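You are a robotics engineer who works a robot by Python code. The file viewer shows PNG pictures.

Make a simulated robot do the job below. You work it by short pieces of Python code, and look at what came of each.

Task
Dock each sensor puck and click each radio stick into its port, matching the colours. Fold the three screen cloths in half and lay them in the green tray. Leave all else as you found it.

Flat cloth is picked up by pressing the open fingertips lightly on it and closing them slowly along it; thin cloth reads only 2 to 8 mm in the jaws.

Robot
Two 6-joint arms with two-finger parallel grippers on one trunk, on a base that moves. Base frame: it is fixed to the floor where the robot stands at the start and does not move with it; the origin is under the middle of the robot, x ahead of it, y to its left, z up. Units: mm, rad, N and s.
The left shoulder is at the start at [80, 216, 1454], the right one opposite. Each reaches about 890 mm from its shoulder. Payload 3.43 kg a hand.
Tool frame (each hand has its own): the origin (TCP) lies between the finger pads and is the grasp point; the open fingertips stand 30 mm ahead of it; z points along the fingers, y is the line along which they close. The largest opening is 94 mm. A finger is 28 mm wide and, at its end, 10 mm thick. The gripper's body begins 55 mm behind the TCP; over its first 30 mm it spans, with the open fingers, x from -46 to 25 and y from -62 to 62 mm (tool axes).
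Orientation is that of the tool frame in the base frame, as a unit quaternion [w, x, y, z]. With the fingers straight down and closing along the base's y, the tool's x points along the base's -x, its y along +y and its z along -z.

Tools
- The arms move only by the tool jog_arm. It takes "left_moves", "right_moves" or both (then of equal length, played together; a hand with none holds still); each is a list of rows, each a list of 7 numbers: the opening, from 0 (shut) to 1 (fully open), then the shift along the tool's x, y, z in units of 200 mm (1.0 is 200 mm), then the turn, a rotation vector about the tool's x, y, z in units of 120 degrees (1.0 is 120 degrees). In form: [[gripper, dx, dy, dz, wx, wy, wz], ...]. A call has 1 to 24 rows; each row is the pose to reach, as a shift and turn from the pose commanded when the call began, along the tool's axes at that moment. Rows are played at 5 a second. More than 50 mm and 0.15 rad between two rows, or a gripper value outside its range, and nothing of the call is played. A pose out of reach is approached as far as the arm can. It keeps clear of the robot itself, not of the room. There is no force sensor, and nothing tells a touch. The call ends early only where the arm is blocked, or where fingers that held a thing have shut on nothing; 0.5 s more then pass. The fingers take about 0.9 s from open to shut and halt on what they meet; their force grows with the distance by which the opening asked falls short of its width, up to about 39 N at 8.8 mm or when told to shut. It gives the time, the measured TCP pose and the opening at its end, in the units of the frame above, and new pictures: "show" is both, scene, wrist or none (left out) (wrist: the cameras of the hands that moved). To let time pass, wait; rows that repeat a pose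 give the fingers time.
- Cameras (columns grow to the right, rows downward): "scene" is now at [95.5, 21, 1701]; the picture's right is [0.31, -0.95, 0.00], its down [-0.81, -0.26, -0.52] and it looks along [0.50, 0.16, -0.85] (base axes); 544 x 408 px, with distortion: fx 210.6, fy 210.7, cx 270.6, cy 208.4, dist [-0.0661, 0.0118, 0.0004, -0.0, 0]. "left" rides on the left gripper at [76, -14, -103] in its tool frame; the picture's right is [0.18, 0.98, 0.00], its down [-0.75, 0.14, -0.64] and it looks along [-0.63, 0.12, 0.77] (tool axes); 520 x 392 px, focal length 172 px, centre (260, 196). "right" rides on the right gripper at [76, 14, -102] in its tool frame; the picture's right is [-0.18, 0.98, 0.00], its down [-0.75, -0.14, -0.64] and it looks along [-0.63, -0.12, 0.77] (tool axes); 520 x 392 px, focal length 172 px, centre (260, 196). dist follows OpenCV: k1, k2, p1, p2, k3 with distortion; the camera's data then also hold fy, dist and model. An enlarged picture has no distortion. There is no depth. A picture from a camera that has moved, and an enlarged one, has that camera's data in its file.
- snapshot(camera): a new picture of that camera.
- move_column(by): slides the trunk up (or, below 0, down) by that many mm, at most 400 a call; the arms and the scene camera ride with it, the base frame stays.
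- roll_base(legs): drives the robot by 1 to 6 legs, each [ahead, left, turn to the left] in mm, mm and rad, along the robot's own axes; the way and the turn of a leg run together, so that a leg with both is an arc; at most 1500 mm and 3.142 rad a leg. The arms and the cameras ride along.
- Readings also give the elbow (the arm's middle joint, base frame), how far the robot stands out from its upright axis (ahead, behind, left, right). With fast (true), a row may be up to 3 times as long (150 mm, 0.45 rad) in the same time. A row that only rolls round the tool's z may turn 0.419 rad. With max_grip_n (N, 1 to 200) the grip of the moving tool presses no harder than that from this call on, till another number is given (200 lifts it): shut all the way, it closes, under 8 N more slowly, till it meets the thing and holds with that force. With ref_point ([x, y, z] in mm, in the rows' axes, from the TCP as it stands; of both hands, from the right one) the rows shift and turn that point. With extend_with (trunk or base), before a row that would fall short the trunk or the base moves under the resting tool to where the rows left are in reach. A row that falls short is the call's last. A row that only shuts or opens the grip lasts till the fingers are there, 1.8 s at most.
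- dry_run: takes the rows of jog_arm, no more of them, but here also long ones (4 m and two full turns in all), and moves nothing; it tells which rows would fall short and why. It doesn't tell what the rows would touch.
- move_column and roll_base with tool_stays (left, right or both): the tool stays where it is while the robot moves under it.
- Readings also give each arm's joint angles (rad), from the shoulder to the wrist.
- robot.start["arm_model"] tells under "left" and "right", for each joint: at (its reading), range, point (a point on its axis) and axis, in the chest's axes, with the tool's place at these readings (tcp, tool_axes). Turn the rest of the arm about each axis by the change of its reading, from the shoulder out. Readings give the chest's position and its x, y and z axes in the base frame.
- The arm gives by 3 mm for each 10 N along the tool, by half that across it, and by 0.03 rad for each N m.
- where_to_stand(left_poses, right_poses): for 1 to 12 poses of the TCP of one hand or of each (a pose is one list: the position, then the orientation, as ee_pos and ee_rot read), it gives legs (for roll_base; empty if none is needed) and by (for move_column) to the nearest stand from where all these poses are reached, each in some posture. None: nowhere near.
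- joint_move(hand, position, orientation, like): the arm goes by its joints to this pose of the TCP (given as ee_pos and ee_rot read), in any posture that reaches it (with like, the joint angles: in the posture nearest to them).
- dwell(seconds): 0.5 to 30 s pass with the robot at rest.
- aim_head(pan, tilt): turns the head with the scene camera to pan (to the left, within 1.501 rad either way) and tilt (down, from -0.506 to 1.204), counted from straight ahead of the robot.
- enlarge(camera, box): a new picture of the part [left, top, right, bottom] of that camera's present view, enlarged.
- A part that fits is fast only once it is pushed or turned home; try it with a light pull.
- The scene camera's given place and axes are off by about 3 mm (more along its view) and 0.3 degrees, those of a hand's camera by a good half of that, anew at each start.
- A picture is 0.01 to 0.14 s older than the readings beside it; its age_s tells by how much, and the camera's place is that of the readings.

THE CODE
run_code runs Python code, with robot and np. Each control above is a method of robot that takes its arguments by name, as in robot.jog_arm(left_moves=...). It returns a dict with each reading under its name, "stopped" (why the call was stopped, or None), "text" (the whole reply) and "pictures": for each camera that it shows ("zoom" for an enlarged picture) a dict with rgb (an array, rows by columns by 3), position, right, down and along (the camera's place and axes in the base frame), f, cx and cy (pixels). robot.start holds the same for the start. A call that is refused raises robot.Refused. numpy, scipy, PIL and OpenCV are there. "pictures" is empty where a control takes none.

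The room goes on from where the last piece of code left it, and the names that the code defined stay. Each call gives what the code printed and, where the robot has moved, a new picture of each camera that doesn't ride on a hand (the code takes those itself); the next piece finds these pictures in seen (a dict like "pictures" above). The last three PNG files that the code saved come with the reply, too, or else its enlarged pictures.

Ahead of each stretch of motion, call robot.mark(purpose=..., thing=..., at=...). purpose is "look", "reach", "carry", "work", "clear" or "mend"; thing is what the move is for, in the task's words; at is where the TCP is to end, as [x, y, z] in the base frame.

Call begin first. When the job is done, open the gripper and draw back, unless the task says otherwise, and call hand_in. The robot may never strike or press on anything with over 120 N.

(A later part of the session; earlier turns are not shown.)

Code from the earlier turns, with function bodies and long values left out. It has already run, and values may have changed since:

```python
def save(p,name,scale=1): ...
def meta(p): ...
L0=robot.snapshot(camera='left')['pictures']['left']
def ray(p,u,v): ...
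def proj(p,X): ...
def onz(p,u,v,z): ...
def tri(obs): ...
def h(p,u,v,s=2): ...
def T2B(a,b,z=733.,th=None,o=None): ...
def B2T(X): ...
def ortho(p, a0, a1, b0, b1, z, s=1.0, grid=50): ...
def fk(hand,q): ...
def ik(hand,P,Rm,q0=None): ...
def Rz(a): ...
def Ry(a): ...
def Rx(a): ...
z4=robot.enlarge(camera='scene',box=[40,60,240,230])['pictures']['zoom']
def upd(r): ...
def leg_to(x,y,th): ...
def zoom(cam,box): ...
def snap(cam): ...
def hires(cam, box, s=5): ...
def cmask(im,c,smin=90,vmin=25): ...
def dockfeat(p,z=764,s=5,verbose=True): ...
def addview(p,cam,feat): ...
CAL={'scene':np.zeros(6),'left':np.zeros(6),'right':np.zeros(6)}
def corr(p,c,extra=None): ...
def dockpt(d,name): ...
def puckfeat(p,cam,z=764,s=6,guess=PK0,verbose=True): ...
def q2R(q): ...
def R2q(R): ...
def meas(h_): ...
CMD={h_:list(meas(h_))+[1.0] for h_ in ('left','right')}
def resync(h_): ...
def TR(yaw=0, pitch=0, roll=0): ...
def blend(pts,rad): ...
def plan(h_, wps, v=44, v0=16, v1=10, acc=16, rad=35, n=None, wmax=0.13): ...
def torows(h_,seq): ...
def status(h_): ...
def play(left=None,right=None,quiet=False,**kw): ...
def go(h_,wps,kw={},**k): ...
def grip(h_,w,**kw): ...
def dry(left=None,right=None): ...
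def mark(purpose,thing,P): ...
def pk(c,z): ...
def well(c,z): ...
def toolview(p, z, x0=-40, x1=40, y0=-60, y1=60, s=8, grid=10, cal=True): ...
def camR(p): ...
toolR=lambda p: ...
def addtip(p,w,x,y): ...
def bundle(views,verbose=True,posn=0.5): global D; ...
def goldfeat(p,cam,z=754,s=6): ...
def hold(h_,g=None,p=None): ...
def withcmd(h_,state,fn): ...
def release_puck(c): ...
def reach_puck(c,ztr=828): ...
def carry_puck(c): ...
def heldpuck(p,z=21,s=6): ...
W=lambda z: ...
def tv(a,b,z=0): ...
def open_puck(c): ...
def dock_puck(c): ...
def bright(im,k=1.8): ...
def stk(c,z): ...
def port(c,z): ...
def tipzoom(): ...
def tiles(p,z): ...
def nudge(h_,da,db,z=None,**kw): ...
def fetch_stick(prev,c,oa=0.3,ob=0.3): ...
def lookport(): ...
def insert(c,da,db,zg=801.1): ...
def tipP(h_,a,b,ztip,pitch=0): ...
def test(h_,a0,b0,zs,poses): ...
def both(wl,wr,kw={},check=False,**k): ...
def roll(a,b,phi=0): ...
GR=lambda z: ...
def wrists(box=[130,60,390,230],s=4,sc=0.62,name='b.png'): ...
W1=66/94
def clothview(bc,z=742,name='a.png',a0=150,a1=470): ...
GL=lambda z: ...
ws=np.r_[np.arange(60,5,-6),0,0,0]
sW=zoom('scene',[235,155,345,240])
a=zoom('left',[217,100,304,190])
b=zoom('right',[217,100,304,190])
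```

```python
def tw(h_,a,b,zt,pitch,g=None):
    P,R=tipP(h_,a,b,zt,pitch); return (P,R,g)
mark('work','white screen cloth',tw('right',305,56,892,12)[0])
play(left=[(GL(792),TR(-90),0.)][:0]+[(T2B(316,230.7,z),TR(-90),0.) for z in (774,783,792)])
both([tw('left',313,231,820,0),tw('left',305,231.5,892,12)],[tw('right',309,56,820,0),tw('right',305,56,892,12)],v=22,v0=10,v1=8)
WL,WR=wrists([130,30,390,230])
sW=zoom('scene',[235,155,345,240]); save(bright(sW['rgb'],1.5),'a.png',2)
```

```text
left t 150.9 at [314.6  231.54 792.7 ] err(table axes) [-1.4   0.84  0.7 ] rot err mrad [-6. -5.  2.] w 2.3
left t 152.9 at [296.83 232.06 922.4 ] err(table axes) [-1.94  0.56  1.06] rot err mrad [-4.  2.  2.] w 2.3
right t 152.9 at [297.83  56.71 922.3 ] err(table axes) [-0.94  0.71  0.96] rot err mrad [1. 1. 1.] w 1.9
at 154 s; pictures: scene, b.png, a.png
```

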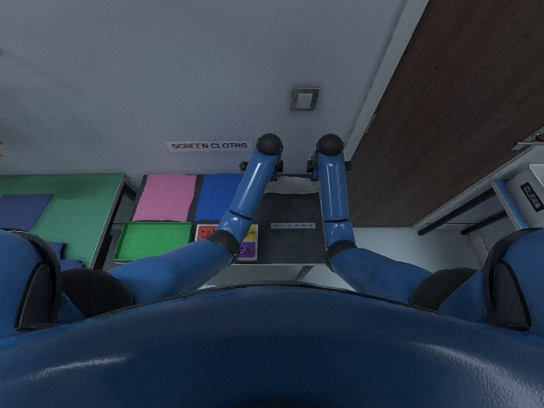

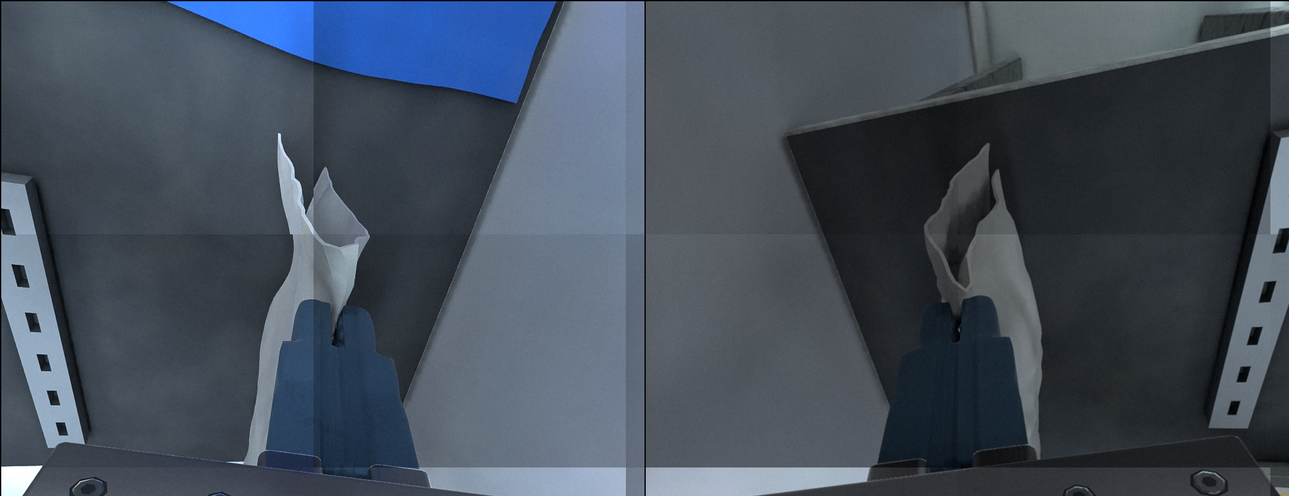

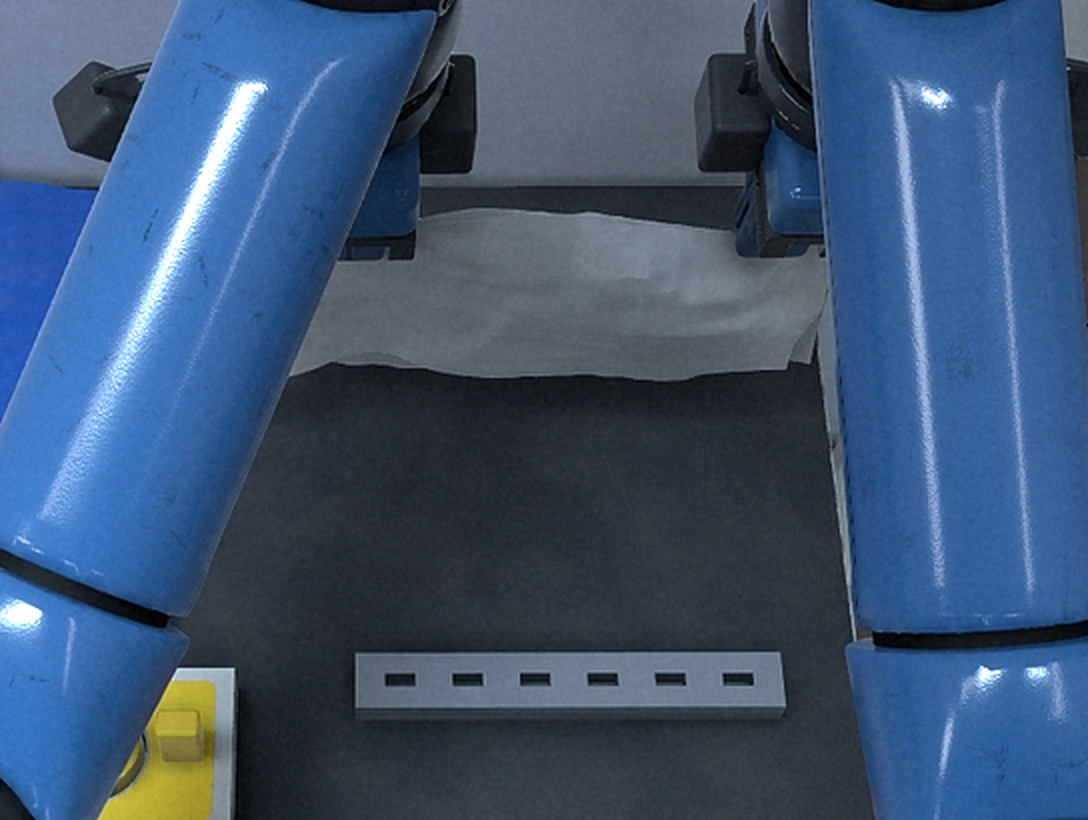

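```python
qs=corr(sW,CAL['scene']); qr=corr(WR,CAL['right']); ql=corr(WL,CAL['left'])
def wr_(u,v): return (qr,u/0.62-1040,v/0.62)
def wl_(u,v): return (ql,u/0.62,v/0.62)
for n,o in (('near R',[h(qs,787,369),wr_(997,170)]),('far R',[h(qs,810,364),wr_(988,143)])):
    X,e=tri(o); print(n,B2T(X),e)
for u,v in ((279,133),(326,167)):
    print([B2T(onz(*wl_(u,v),z)).round(0) for z in (790,775,760)])
for u,v in ((330,363),(420,370),(520,378),(665,380)):
    print([B2T(onz(*h(qs,u,v),z)).round(0) for z in (790,775,760)])
z5=zoom('scene',[258,170,328,205]); save(bright(z5['rgb'],2),'a.png',2)
```

```text
near R [303.92  28.55 783.71] [0.3, 0.3]
far R [307.18  17.   782.25] [0.0, 0.0]
[array([293., 276., 790.]), array([295., 274., 775.]), array([297., 272., 760.])]
[array([317., 266., 790.]), array([321., 263., 775.]), array([325., 260., 760.])]
[array([304., 240., 790.]), array([313., 240., 775.]), array([322., 240., 760.])]
[array([300., 199., 790.]), array([309., 198., 775.]), array([318., 198., 760.])]
[array([295., 153., 790.]), array([304., 151., 775.]), array([314., 150., 760.])]
[array([294.,  87., 790.]), array([303.,  84., 775.]), array([312.,  81., 760.])]
at 154 s; pictures: a.png
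```

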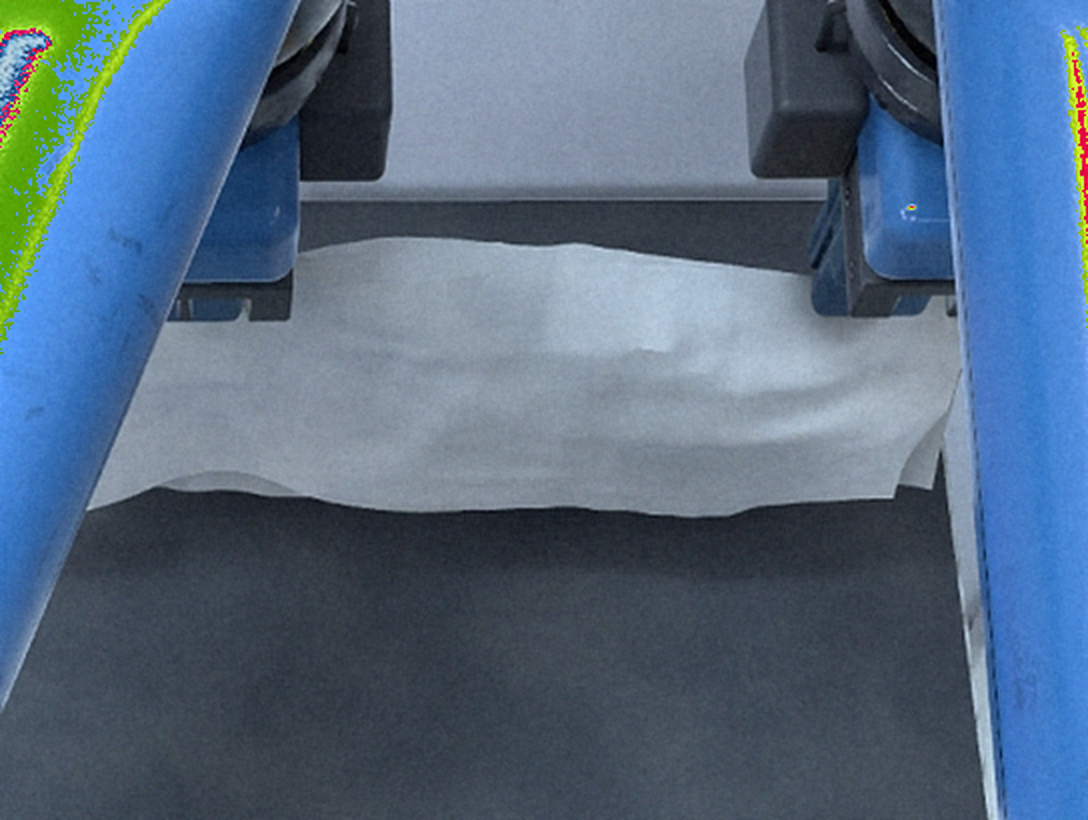

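```python
mark('carry','white screen cloth',tw('right',50,624,756,20)[0])
roll(-365,520)
BL,BR=801,624
sl,sr=both([tw('left',208,BL,893,14)],[tw('right',208,BR,893,14)],check=True,v=36,v0=10,v1=8,acc=8)
play(left=sl,right=sr)
WL,WR=wrists([130,30,390,230])
sW=zoom('scene',[150,150,290,255]); save(bright(sW['rgb'],1.5),'a.png',2)
```

```text
base [-363.76  510.27    0.  ] heading 0.52 stands out [610.0, 400.0, 380.0, 330.0]
left t 157.3 at [207.32 522.35 922.2 ] err(table axes) [0. 0. 0.] rot err mrad [0. 0. 0.] w 2.3
right t 157.3 at [209.65 346.81 922.3 ] err(table axes) [0. 0. 0.] rot err mrad [0. 0. 0.] w 1.9
every row is in reach
left t 160.6 at [201.13 800.09 922.  ] err(table axes) [ 0.39 -0.91 -0.11] rot err mrad [ 4. -1. -0.] w 2.3
right t 160.6 at [200.87 623.16 922.1 ] err(table axes) [ 0.13 -0.84 -0.01] rot err mrad [ 6. -0.  4.] w 1.9
at 161 s; pictures: scene, b.png, a.png
```

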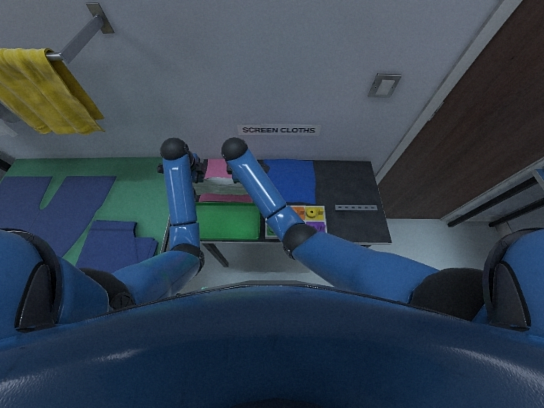

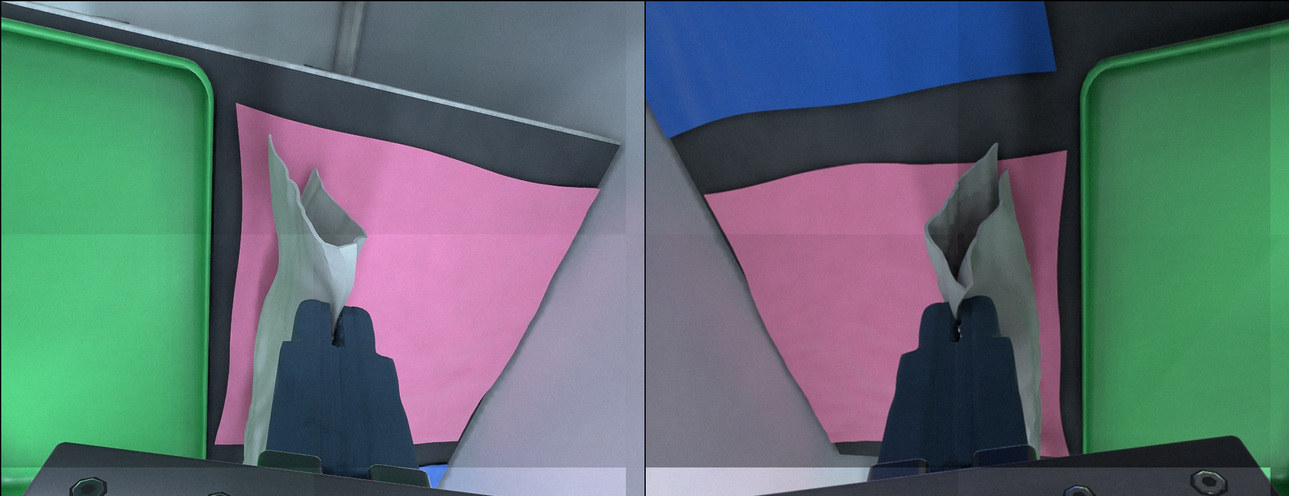

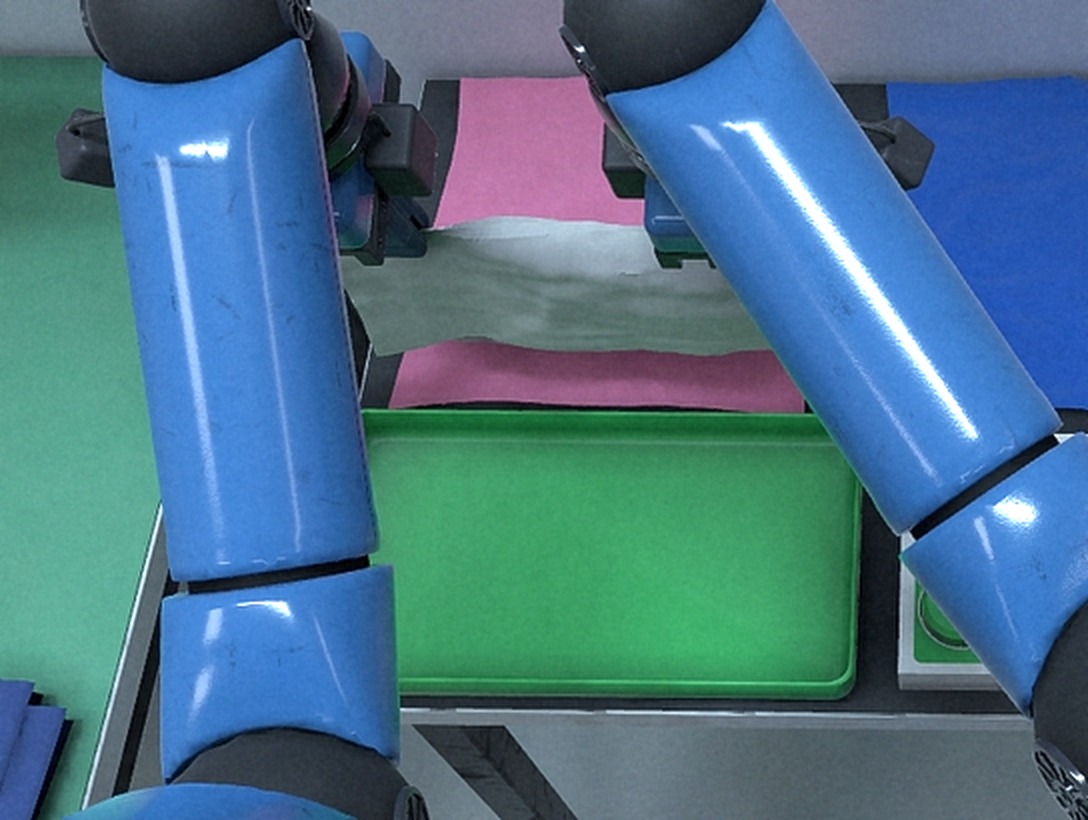

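```python
qs=corr(sW,CAL['scene']); qr=corr(WR,CAL['right']); ql=corr(WL,CAL['left'])
X,e=tri([h(qs,377,356),wl_(269,134)]); print('near L',B2T(X),e)
def laypath(h_,b,dz=0,af=50):
    return [tw(h_,192,b,867,16),tw(h_,150,b,851,18),tw(h_,102,b,824,20),tw(h_,72,b,793+dz/2,20),tw(h_,af,b,757+dz,20)]
mark('carry','white screen cloth',tw('right',50,BR,757,20)[0])
sl,sr=both(laypath('left',BL+1),laypath('right',BR),check=True,v=18,v0=10,v1=7,acc=8,rad=25)
play(left=sl,right=sr)
WL,WR=wrists([60,40,460,240],3,0.55)
sW=zoom('scene',[150,170,290,275]); save(bright(sW['rgb'],1.5),'a.png',2)
```

```text
near L [198.5  842.98 785.56] [0.6, 0.6]
every row is in reach
left t 164.3 at [ 39.76 800.79 785.3 ] err(table axes) [ 0.02 -1.21  0.11] rot err mrad [ 1. -3. -0.] w 2.3
right t 164.3 at [ 39.53 623.77 785.8 ] err(table axes) [-0.21 -0.23  0.61] rot err mrad [ 6.  6. -2.] w 1.9
at 164 s; pictures: scene, b.png, a.png
```

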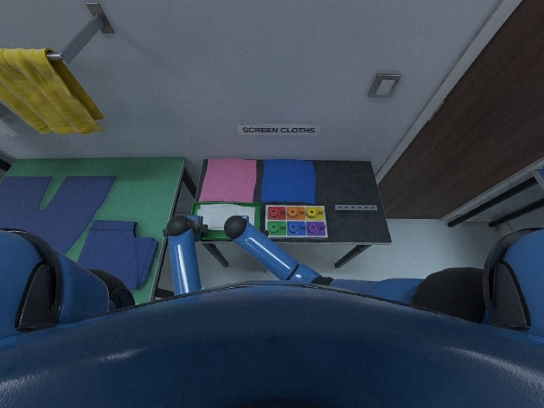

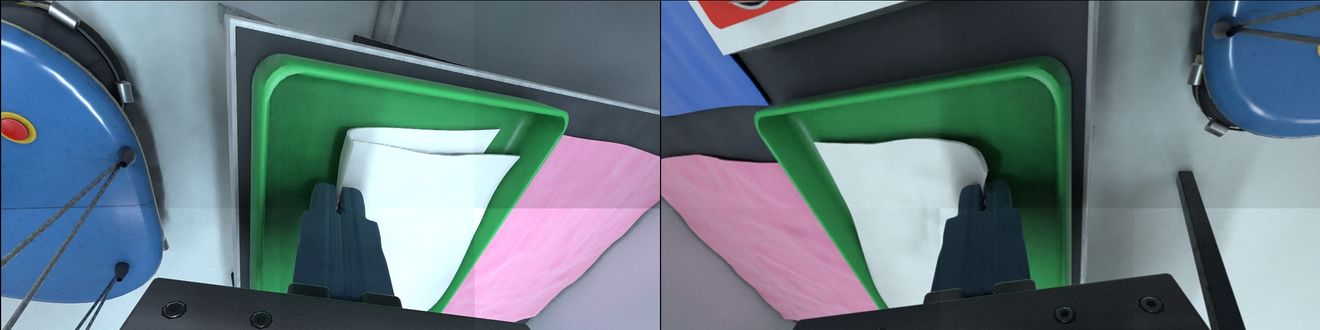

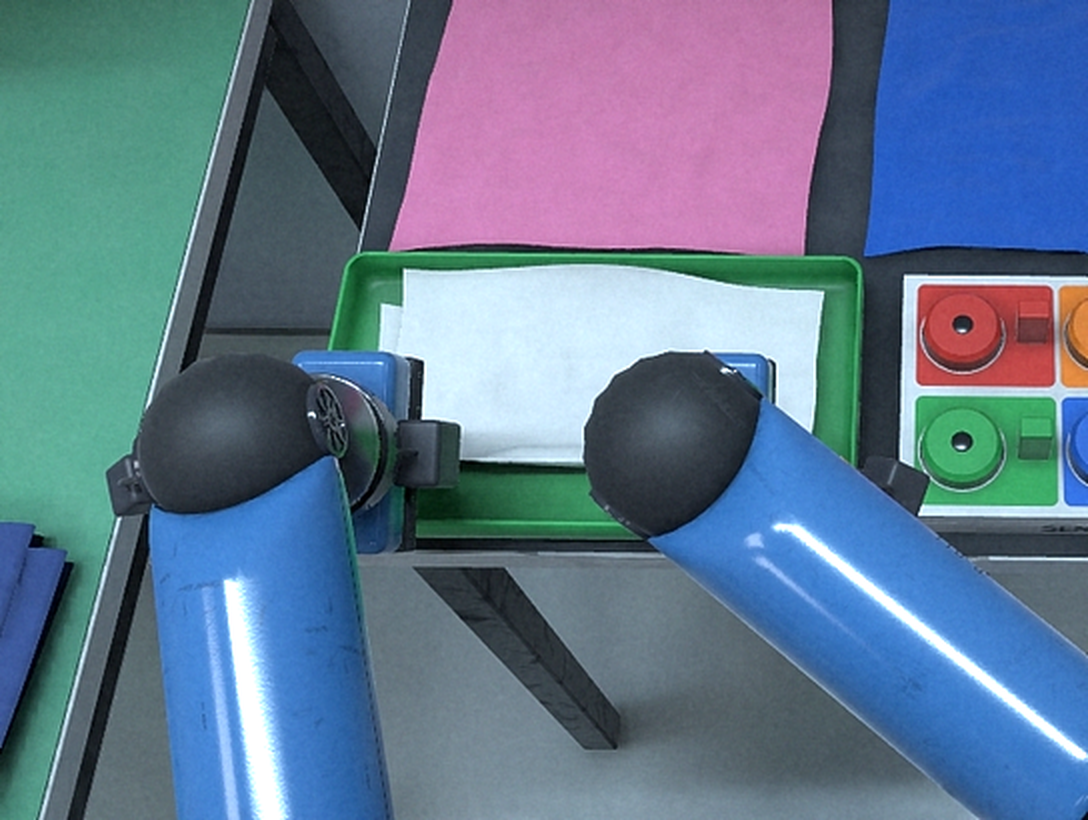

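```python
def trayview(z=747,name='c.png',sc=None):
    WL=hires('left',[40,20,480,240],3); WR=hires('right',[40,20,480,240],3)
    A=bright(ortho(corr(WL,CAL['left']),0,190,690,880,z,3,grid=20),1.1); B=bright(ortho(corr(WR,CAL['right']),0,190,545,735,z,3,grid=20),1.3)
    sW=zoom('scene',[185,185,285,260]); C=bright(ortho(corr(sW,CAL['scene']),0,190,520,900,z,3,grid=20),1.4)
    save(np.vstack([np.hstack([A,B]),C]),name); return WL,WR,sW
WL,WR,sW=trayview()
a=zoom('left',[230,80,450,200]); save(a,'b.png',2)
```

```text
at 164 s; pictures: c.png, b.png
```

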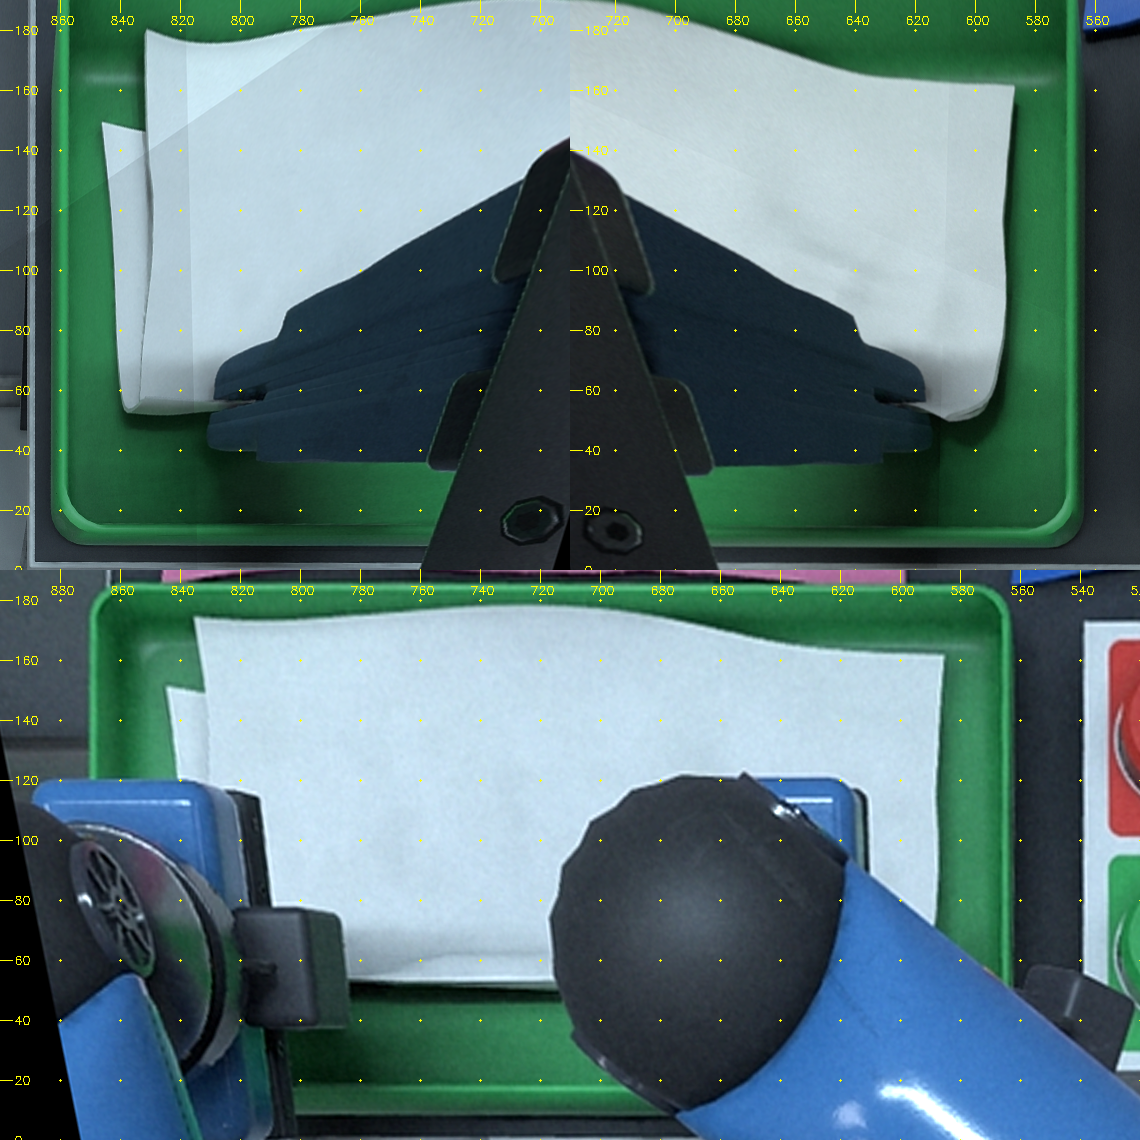

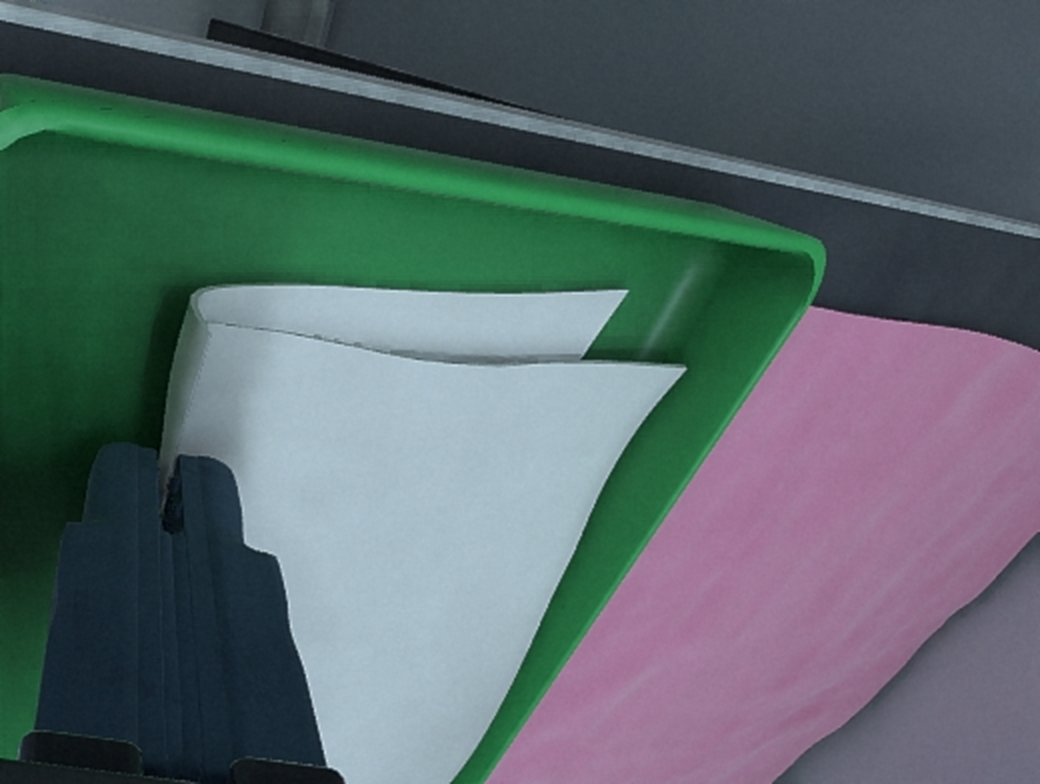

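```python
both([tw('left',36.5,BL+2,757.5,13)],[tw('right',38,BR,757.5,13)],v=6,v0=6,v1=4)
WL,WR,sW=trayview()
a=zoom('left',[230,80,450,200]); b=zoom('right',[70,80,290,200]); save(np.vstack([a['rgb'],bright(b['rgb'],1.2)]),'b.png',1.7)
```

```text
left t 165.1 at [ 29.52 801.81 787.4 ] err(table axes) [-0.23 -1.19  0.67] rot err mrad [-2.  1. -1.] w 2.3
right t 165.1 at [ 31.59 623.87 787.5 ] err(table axes) [ 0.34 -0.13  0.77] rot err mrad [ 5. -2.  0.] w 1.9
at 165 s; pictures: scene, c.png, b.png
```

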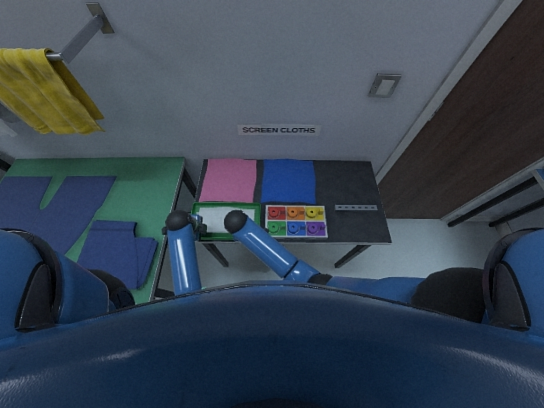

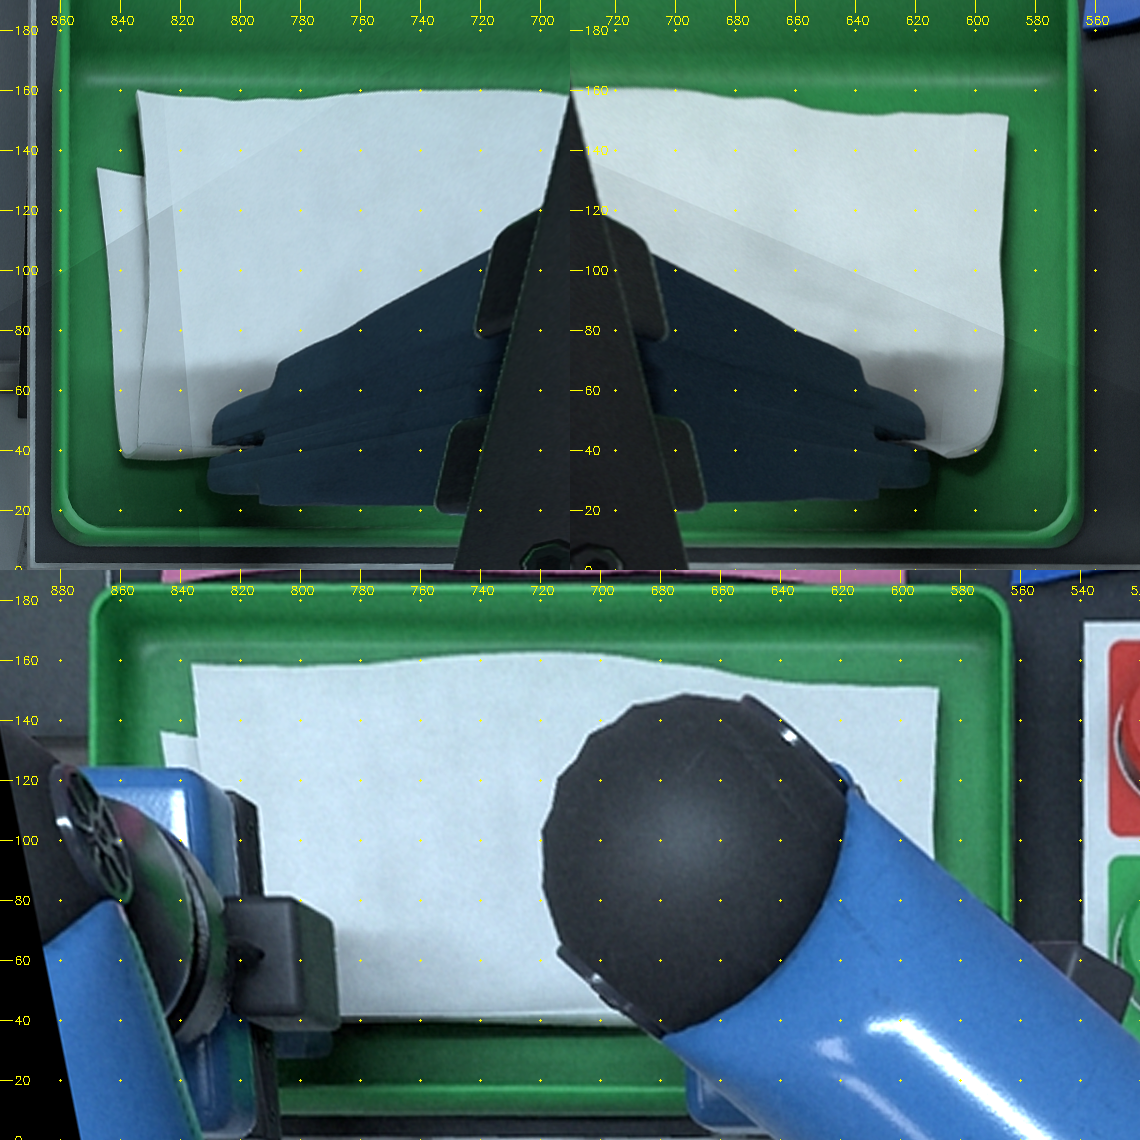

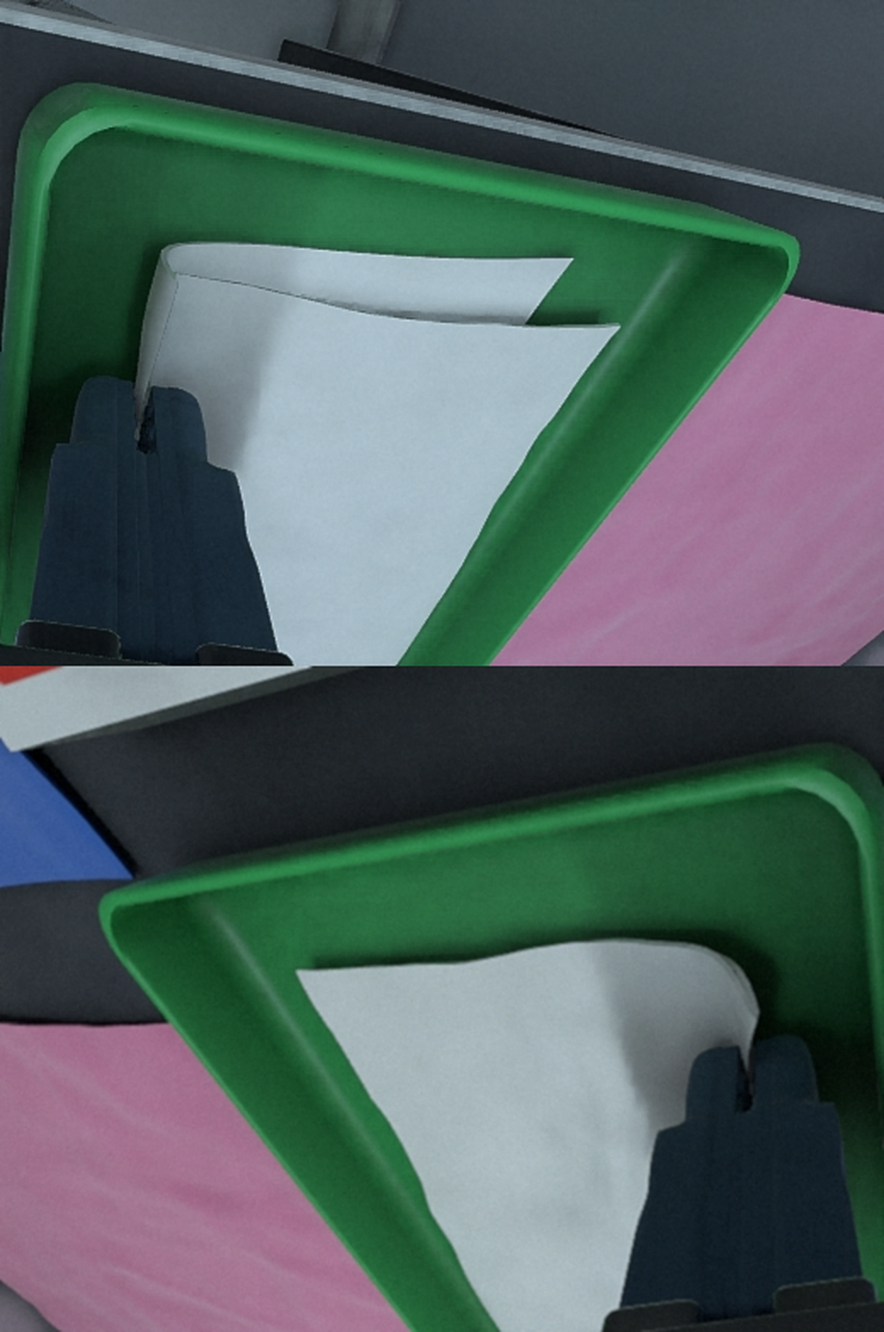

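```python
def relay(h_,b,dz=0,af=147):
    return [tw(h_,40,b,830,13),tw(h_,22,b,903,14),tw(h_,-14,b,893,14),tw(h_,-12,b,870,12),tw(h_,34,b,853,8),tw(h_,82,b,826,2),tw(h_,114,b,795+dz/2,-3),tw(h_,af,b,756+dz,-8)]
n=max(len(plan('left',relay('left',BL+1),v=20,v0=10,v1=7,acc=8,rad=25)),1)
sl,sr=both(relay('left',BL+1),relay('right',BR),check=True,v=20,v0=10,v1=7,acc=8,rad=25); print(len(sl))
dry(left=sl[-8:],right=sr[-8:])
```

```text
every row is in reach
22
every row is in reach
at 165 s; pictures: scene
```

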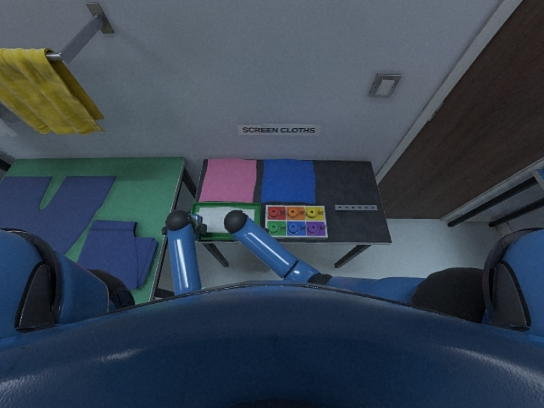

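```python
mark('mend','white screen cloth',tw('right',147,BR,756,-8)[0])
up=lambda h_,b:[tw(h_,42,b,830,13),tw(h_,25,b,906,14),tw(h_,-16,b,900,14)]
sl,sr=both(up('left',BL+1),up('right',BR),check=True,v=22,v0=10,v1=7,acc=8,rad=25)
play(left=sl,right=sr)
WL,WR=wrists([130,30,390,230])
```

```text
every row is in reach
left t 167.8 at [-23.32 801.3  929.8 ] err(table axes) [-0.07 -0.7   0.69] rot err mrad [-0. -3. -1.] w 2.3
right t 167.8 at [-23.53 623.55 929.7 ] err(table axes) [-0.27 -0.45  0.59] rot err mrad [ 0.  5. -2.] w 1.9
at 169 s; pictures: scene, b.png
```

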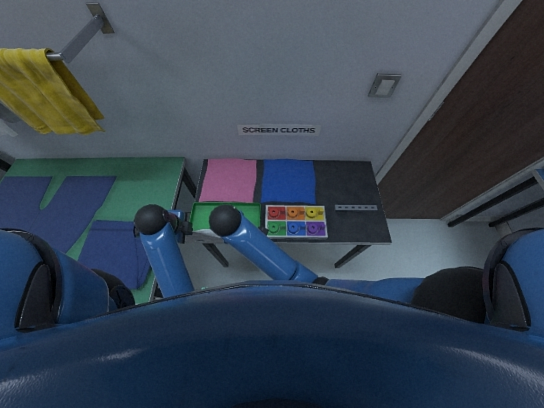

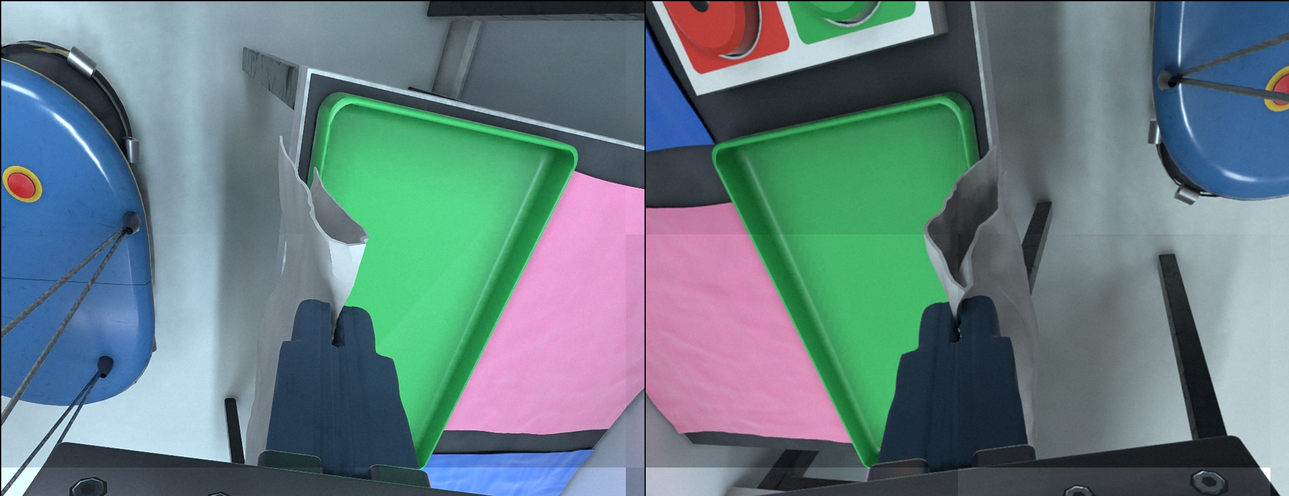

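```python
def layfar(h_,b,dz=0,af=149):
    return [tw(h_,-10,b,868,12),tw(h_,34,b,853,8),tw(h_,82,b,826,2),tw(h_,116,b,795+dz/2,-3),tw(h_,af,b,756+dz,-8)]
sl,sr=both(layfar('left',BL+1),layfar('right',BR),check=True,v=18,v0=10,v1=7,acc=8,rad=25)
play(left=sl,right=sr)
WL,WR,sW=trayview()
a=zoom('left',[70,80,330,220]); b=zoom('right',[190,80,450,220]); save(np.vstack([a['rgb'],bright(b['rgb'],1.2)]),'b.png',1.7)
```

```text
every row is in reach
left t 172.3 at [153.64 800.94 786.1 ] err(table axes) [ 0.46 -1.06  0.39] rot err mrad [ 1. -2.  1.] w 2.3
right t 172.3 at [152.71 622.84 786.5 ] err(table axes) [-0.47 -1.16  0.79] rot err mrad [ 4. -7.  1.] w 1.9
at 172 s; pictures: scene, c.png, b.png
```

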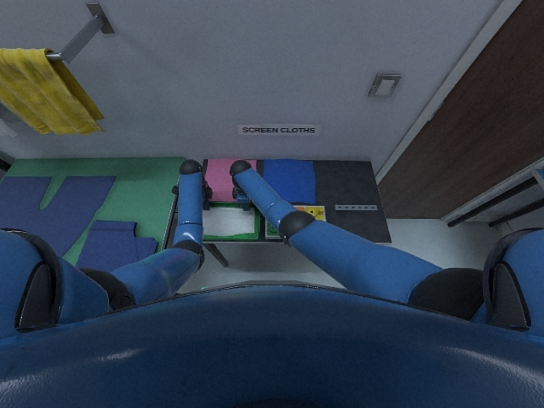

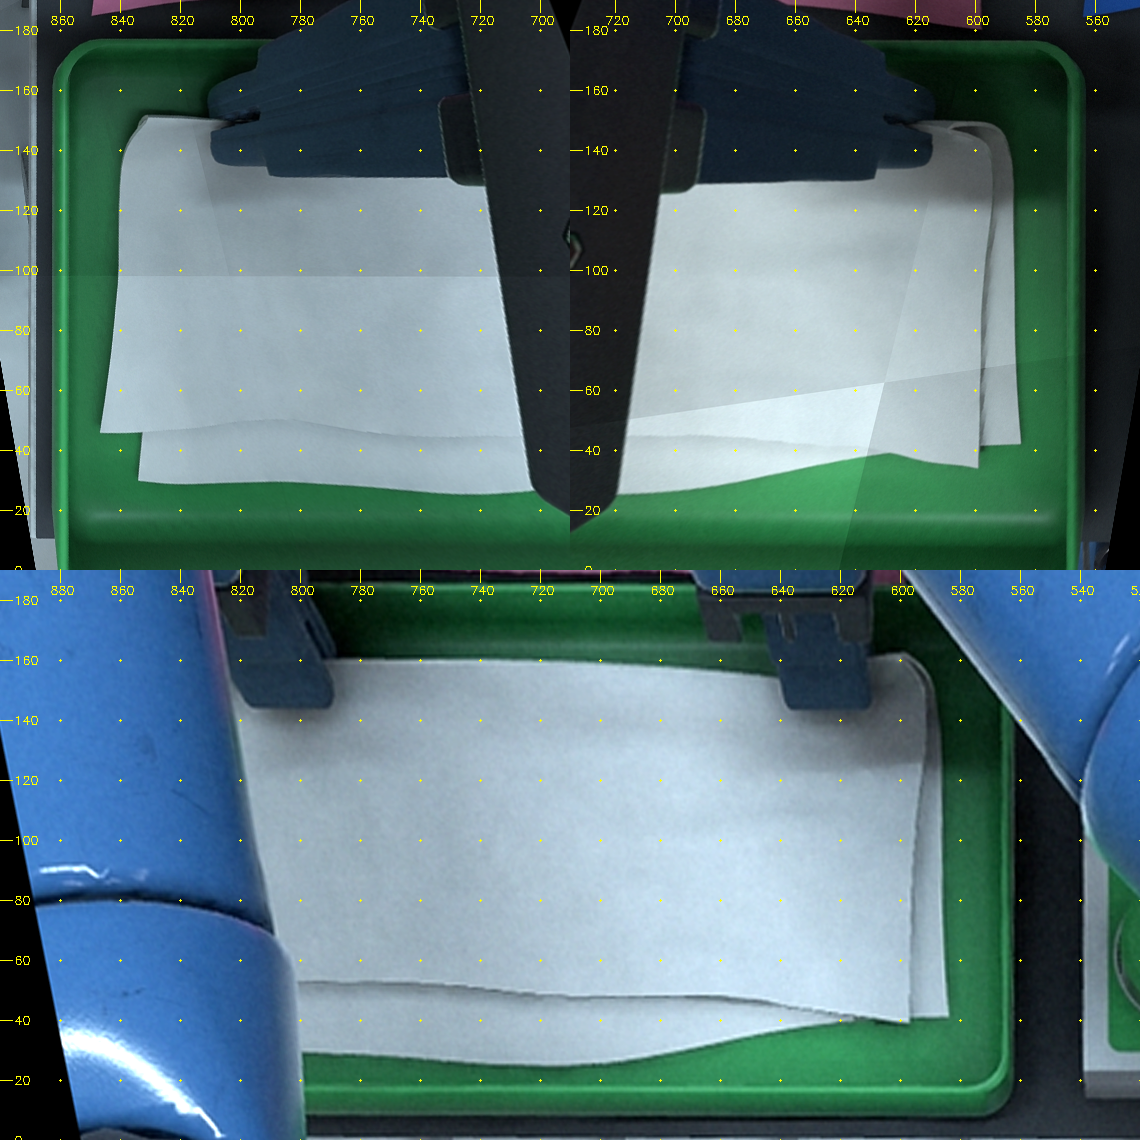

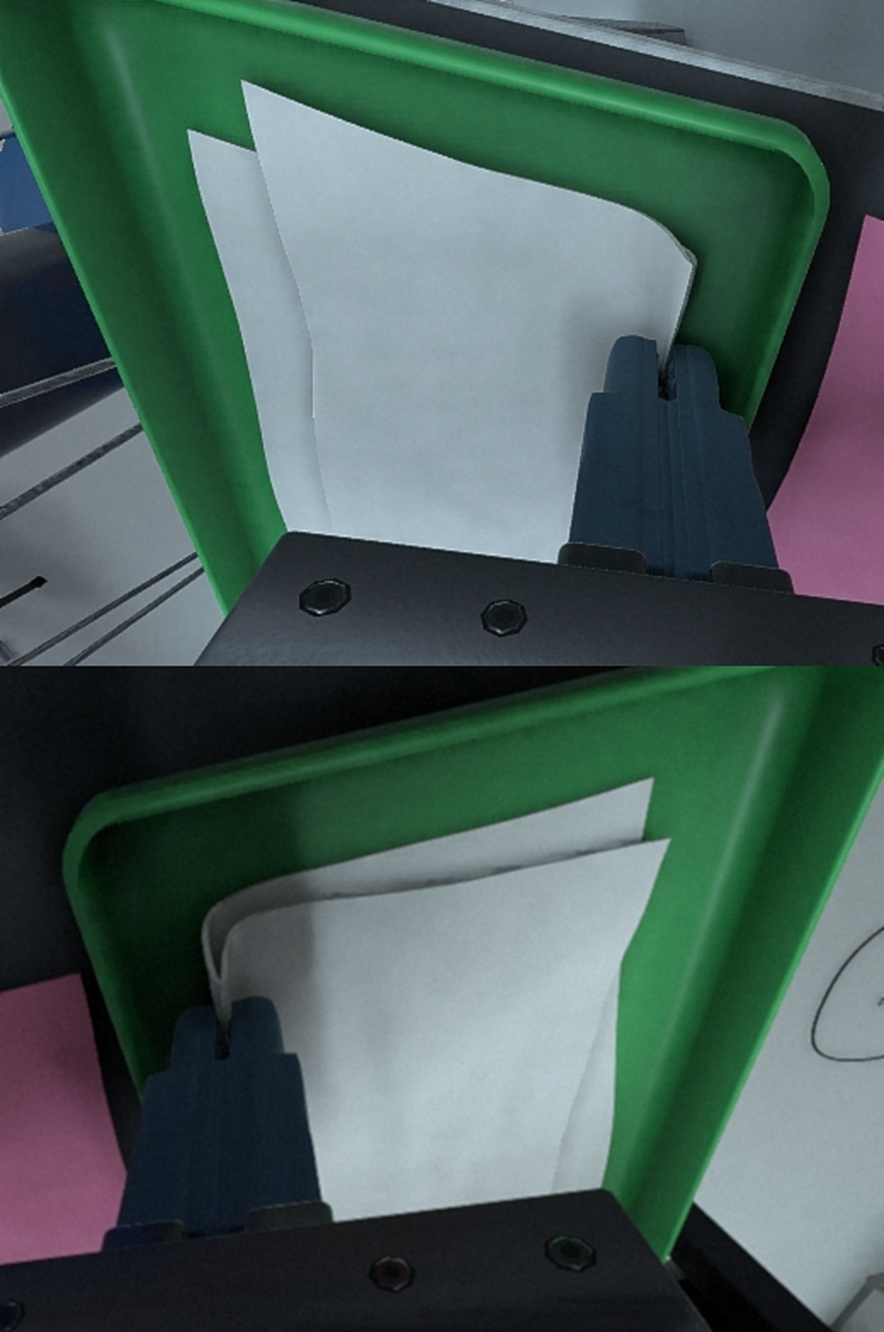

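```python
print('green table foot',B2T(onz(corr(z4,CAL['scene']),740/2,815/2,0)))
qL0=corr(L0,CAL['left'])
for u,v in ((735,241),(405,147),(640,290)): print('foot',B2T(onz(qL0,u/2,v/2,0)))
Lf=snap('left'); save(Lf,'a.png',2)
s_=snap('scene'); zb=zoom('scene',[100,190,240,300]); save(bright(zb['rgb'],1.5),'b.png',2)
```

```text
green table foot [-200.13  988.26    0.  ]
foot [-201.91  992.26    0.  ]
foot [59.   34.41  0.  ]
foot [ 60.31 843.83   0.  ]
at 172 s; pictures: a.png, b.png
```

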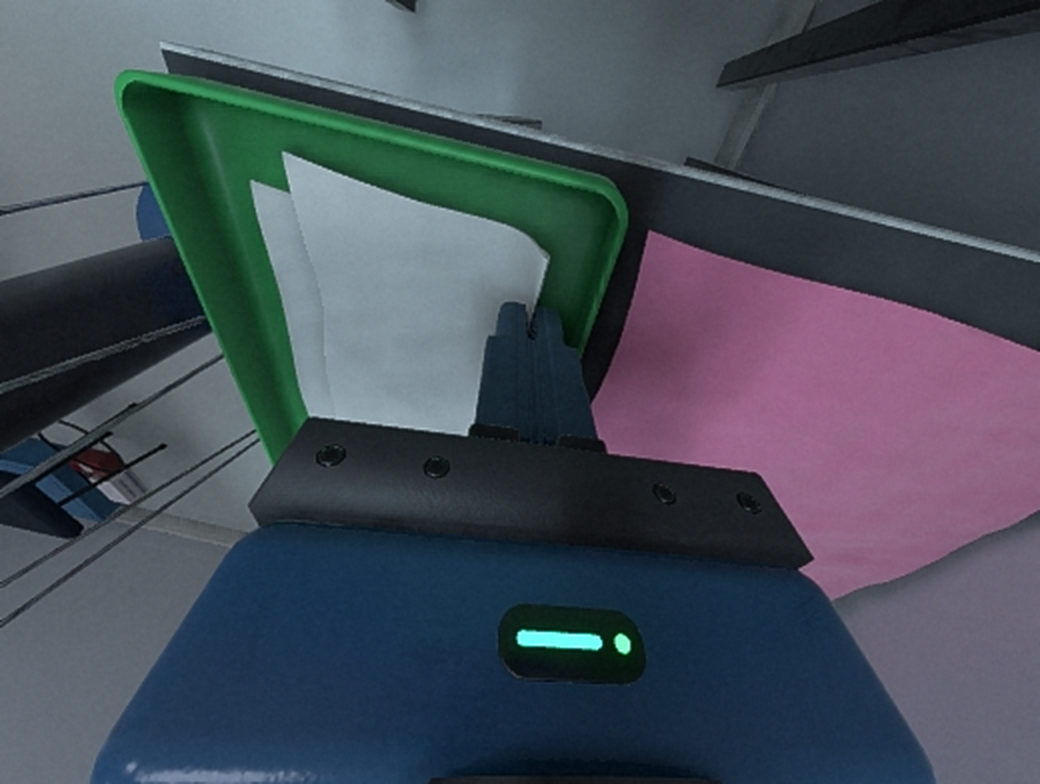

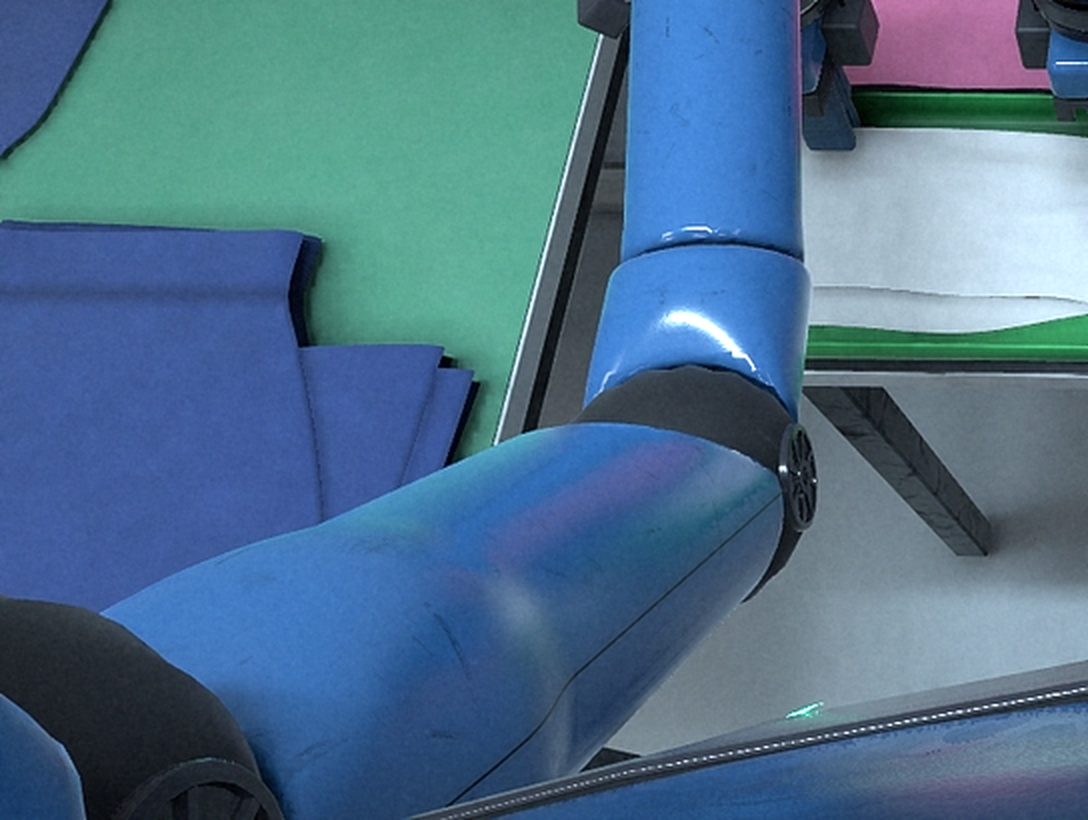

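```python
def release(thing,w=14):
    mark('clear',thing,CMD['right'][0]-CMD['right'][1][:,2]*60)
    play(left=[hold('left',g=w/94)],right=[hold('right',g=w/94)],quiet=True)
def back(h_,d): return CMD[h_][0]-CMD[h_][1][:,2]*d
release('white screen cloth')
W1=64/94
# pre-grasp places, reckoned for a step of (+88,+58) and a trunk drop of 40
wl=[(back('left',35),None,14/94),(back('left',95),None,24/94),(T2B(227,464,890),TR(-90),W1)]
wr=[(back('right',35),None,14/94),(back('right',95),None,24/94),(T2B(227,286,890),TR(90),W1)]
sl,sr=both(wl,wr,check=True,v=42,v0=10,rad=35)
mark('reach','blue screen cloth',T2B(312,344,772))
play(left=sl,right=sr)
sT=zoom('scene',[185,185,285,260]); save(bright(ortho(corr(sT,CAL['scene']),0,190,520,900,747,3,grid=20),1.4),'c.png')
```

```text
left hand would fall short: row 4 (row 4: joint 5 at its end (1 is at the shoulder); short by 20.0 mm and 0.0 rad; the last pose is in reach with the trunk moved by -100.0 mm; with extend_with the robot looks for a place from which the rows are in reach)
time: 174.8
left_ee_pos: [898.1, 781.2, 871.8]
left_ee_rot: [-0.051, 0.809, 0.584, -0.035]
left_gripper_width: 27.4
left_joint angles: [0.096, 0.389, 0.0, 1.496, -0.017, -2.009, -1.682]
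left_elbow: [615.0, 839.0, 1013.0]
left hand out of reach, approached as far as the arm can: row 4 (row 4: joint 5 at its end (1 is at the shoulder); short by 20.0 mm and 0.0 rad)
right_ee_pos: [839.6, 594.7, 881.5]
right_ee_rot: [-0.035, -0.584, 0.809, 0.052]
right_gripper_width: 27.7
right_joint angles: [-0.527, 0.623, 0.0, 1.14, 0.072, -1.868, -1.018]
right_elbow: [552.0, 517.0, 1061.0]
left joints allow a turn about the tool's z of: [1.222, -4.538]
right joints allow a turn about the tool's z of: [4.014, -1.92]
trunk travel left (down, up): [-665.0, 175.0]
robot x, y, heading: [306.2, 693.1, -0.312]
stands out: [620.0, 400.0, 380.0, 330.0]
chest position: [306.0, 695.0, 1333.6]
chest axes: [[0.9522, -0.3054, -0.0004], [0.3054, 0.9522, 0.0], [0.0003, -0.0001, 1.0]]
head pan, tilt: [0.0, 1.1]
left t 174.8 at [170.16 780.73 871.8 ] err(table axes) [-56.84 316.73 -18.2 ] rot err mrad [  3. 124.   1.] w 27.4
right t 174.8 at [173.52 585.3  881.5 ] err(table axes) [-53.48 299.3   -8.5 ] rot err mrad [  4. 125.   1.] w 27.7
at 175 s; pictures: scene, c.png
```

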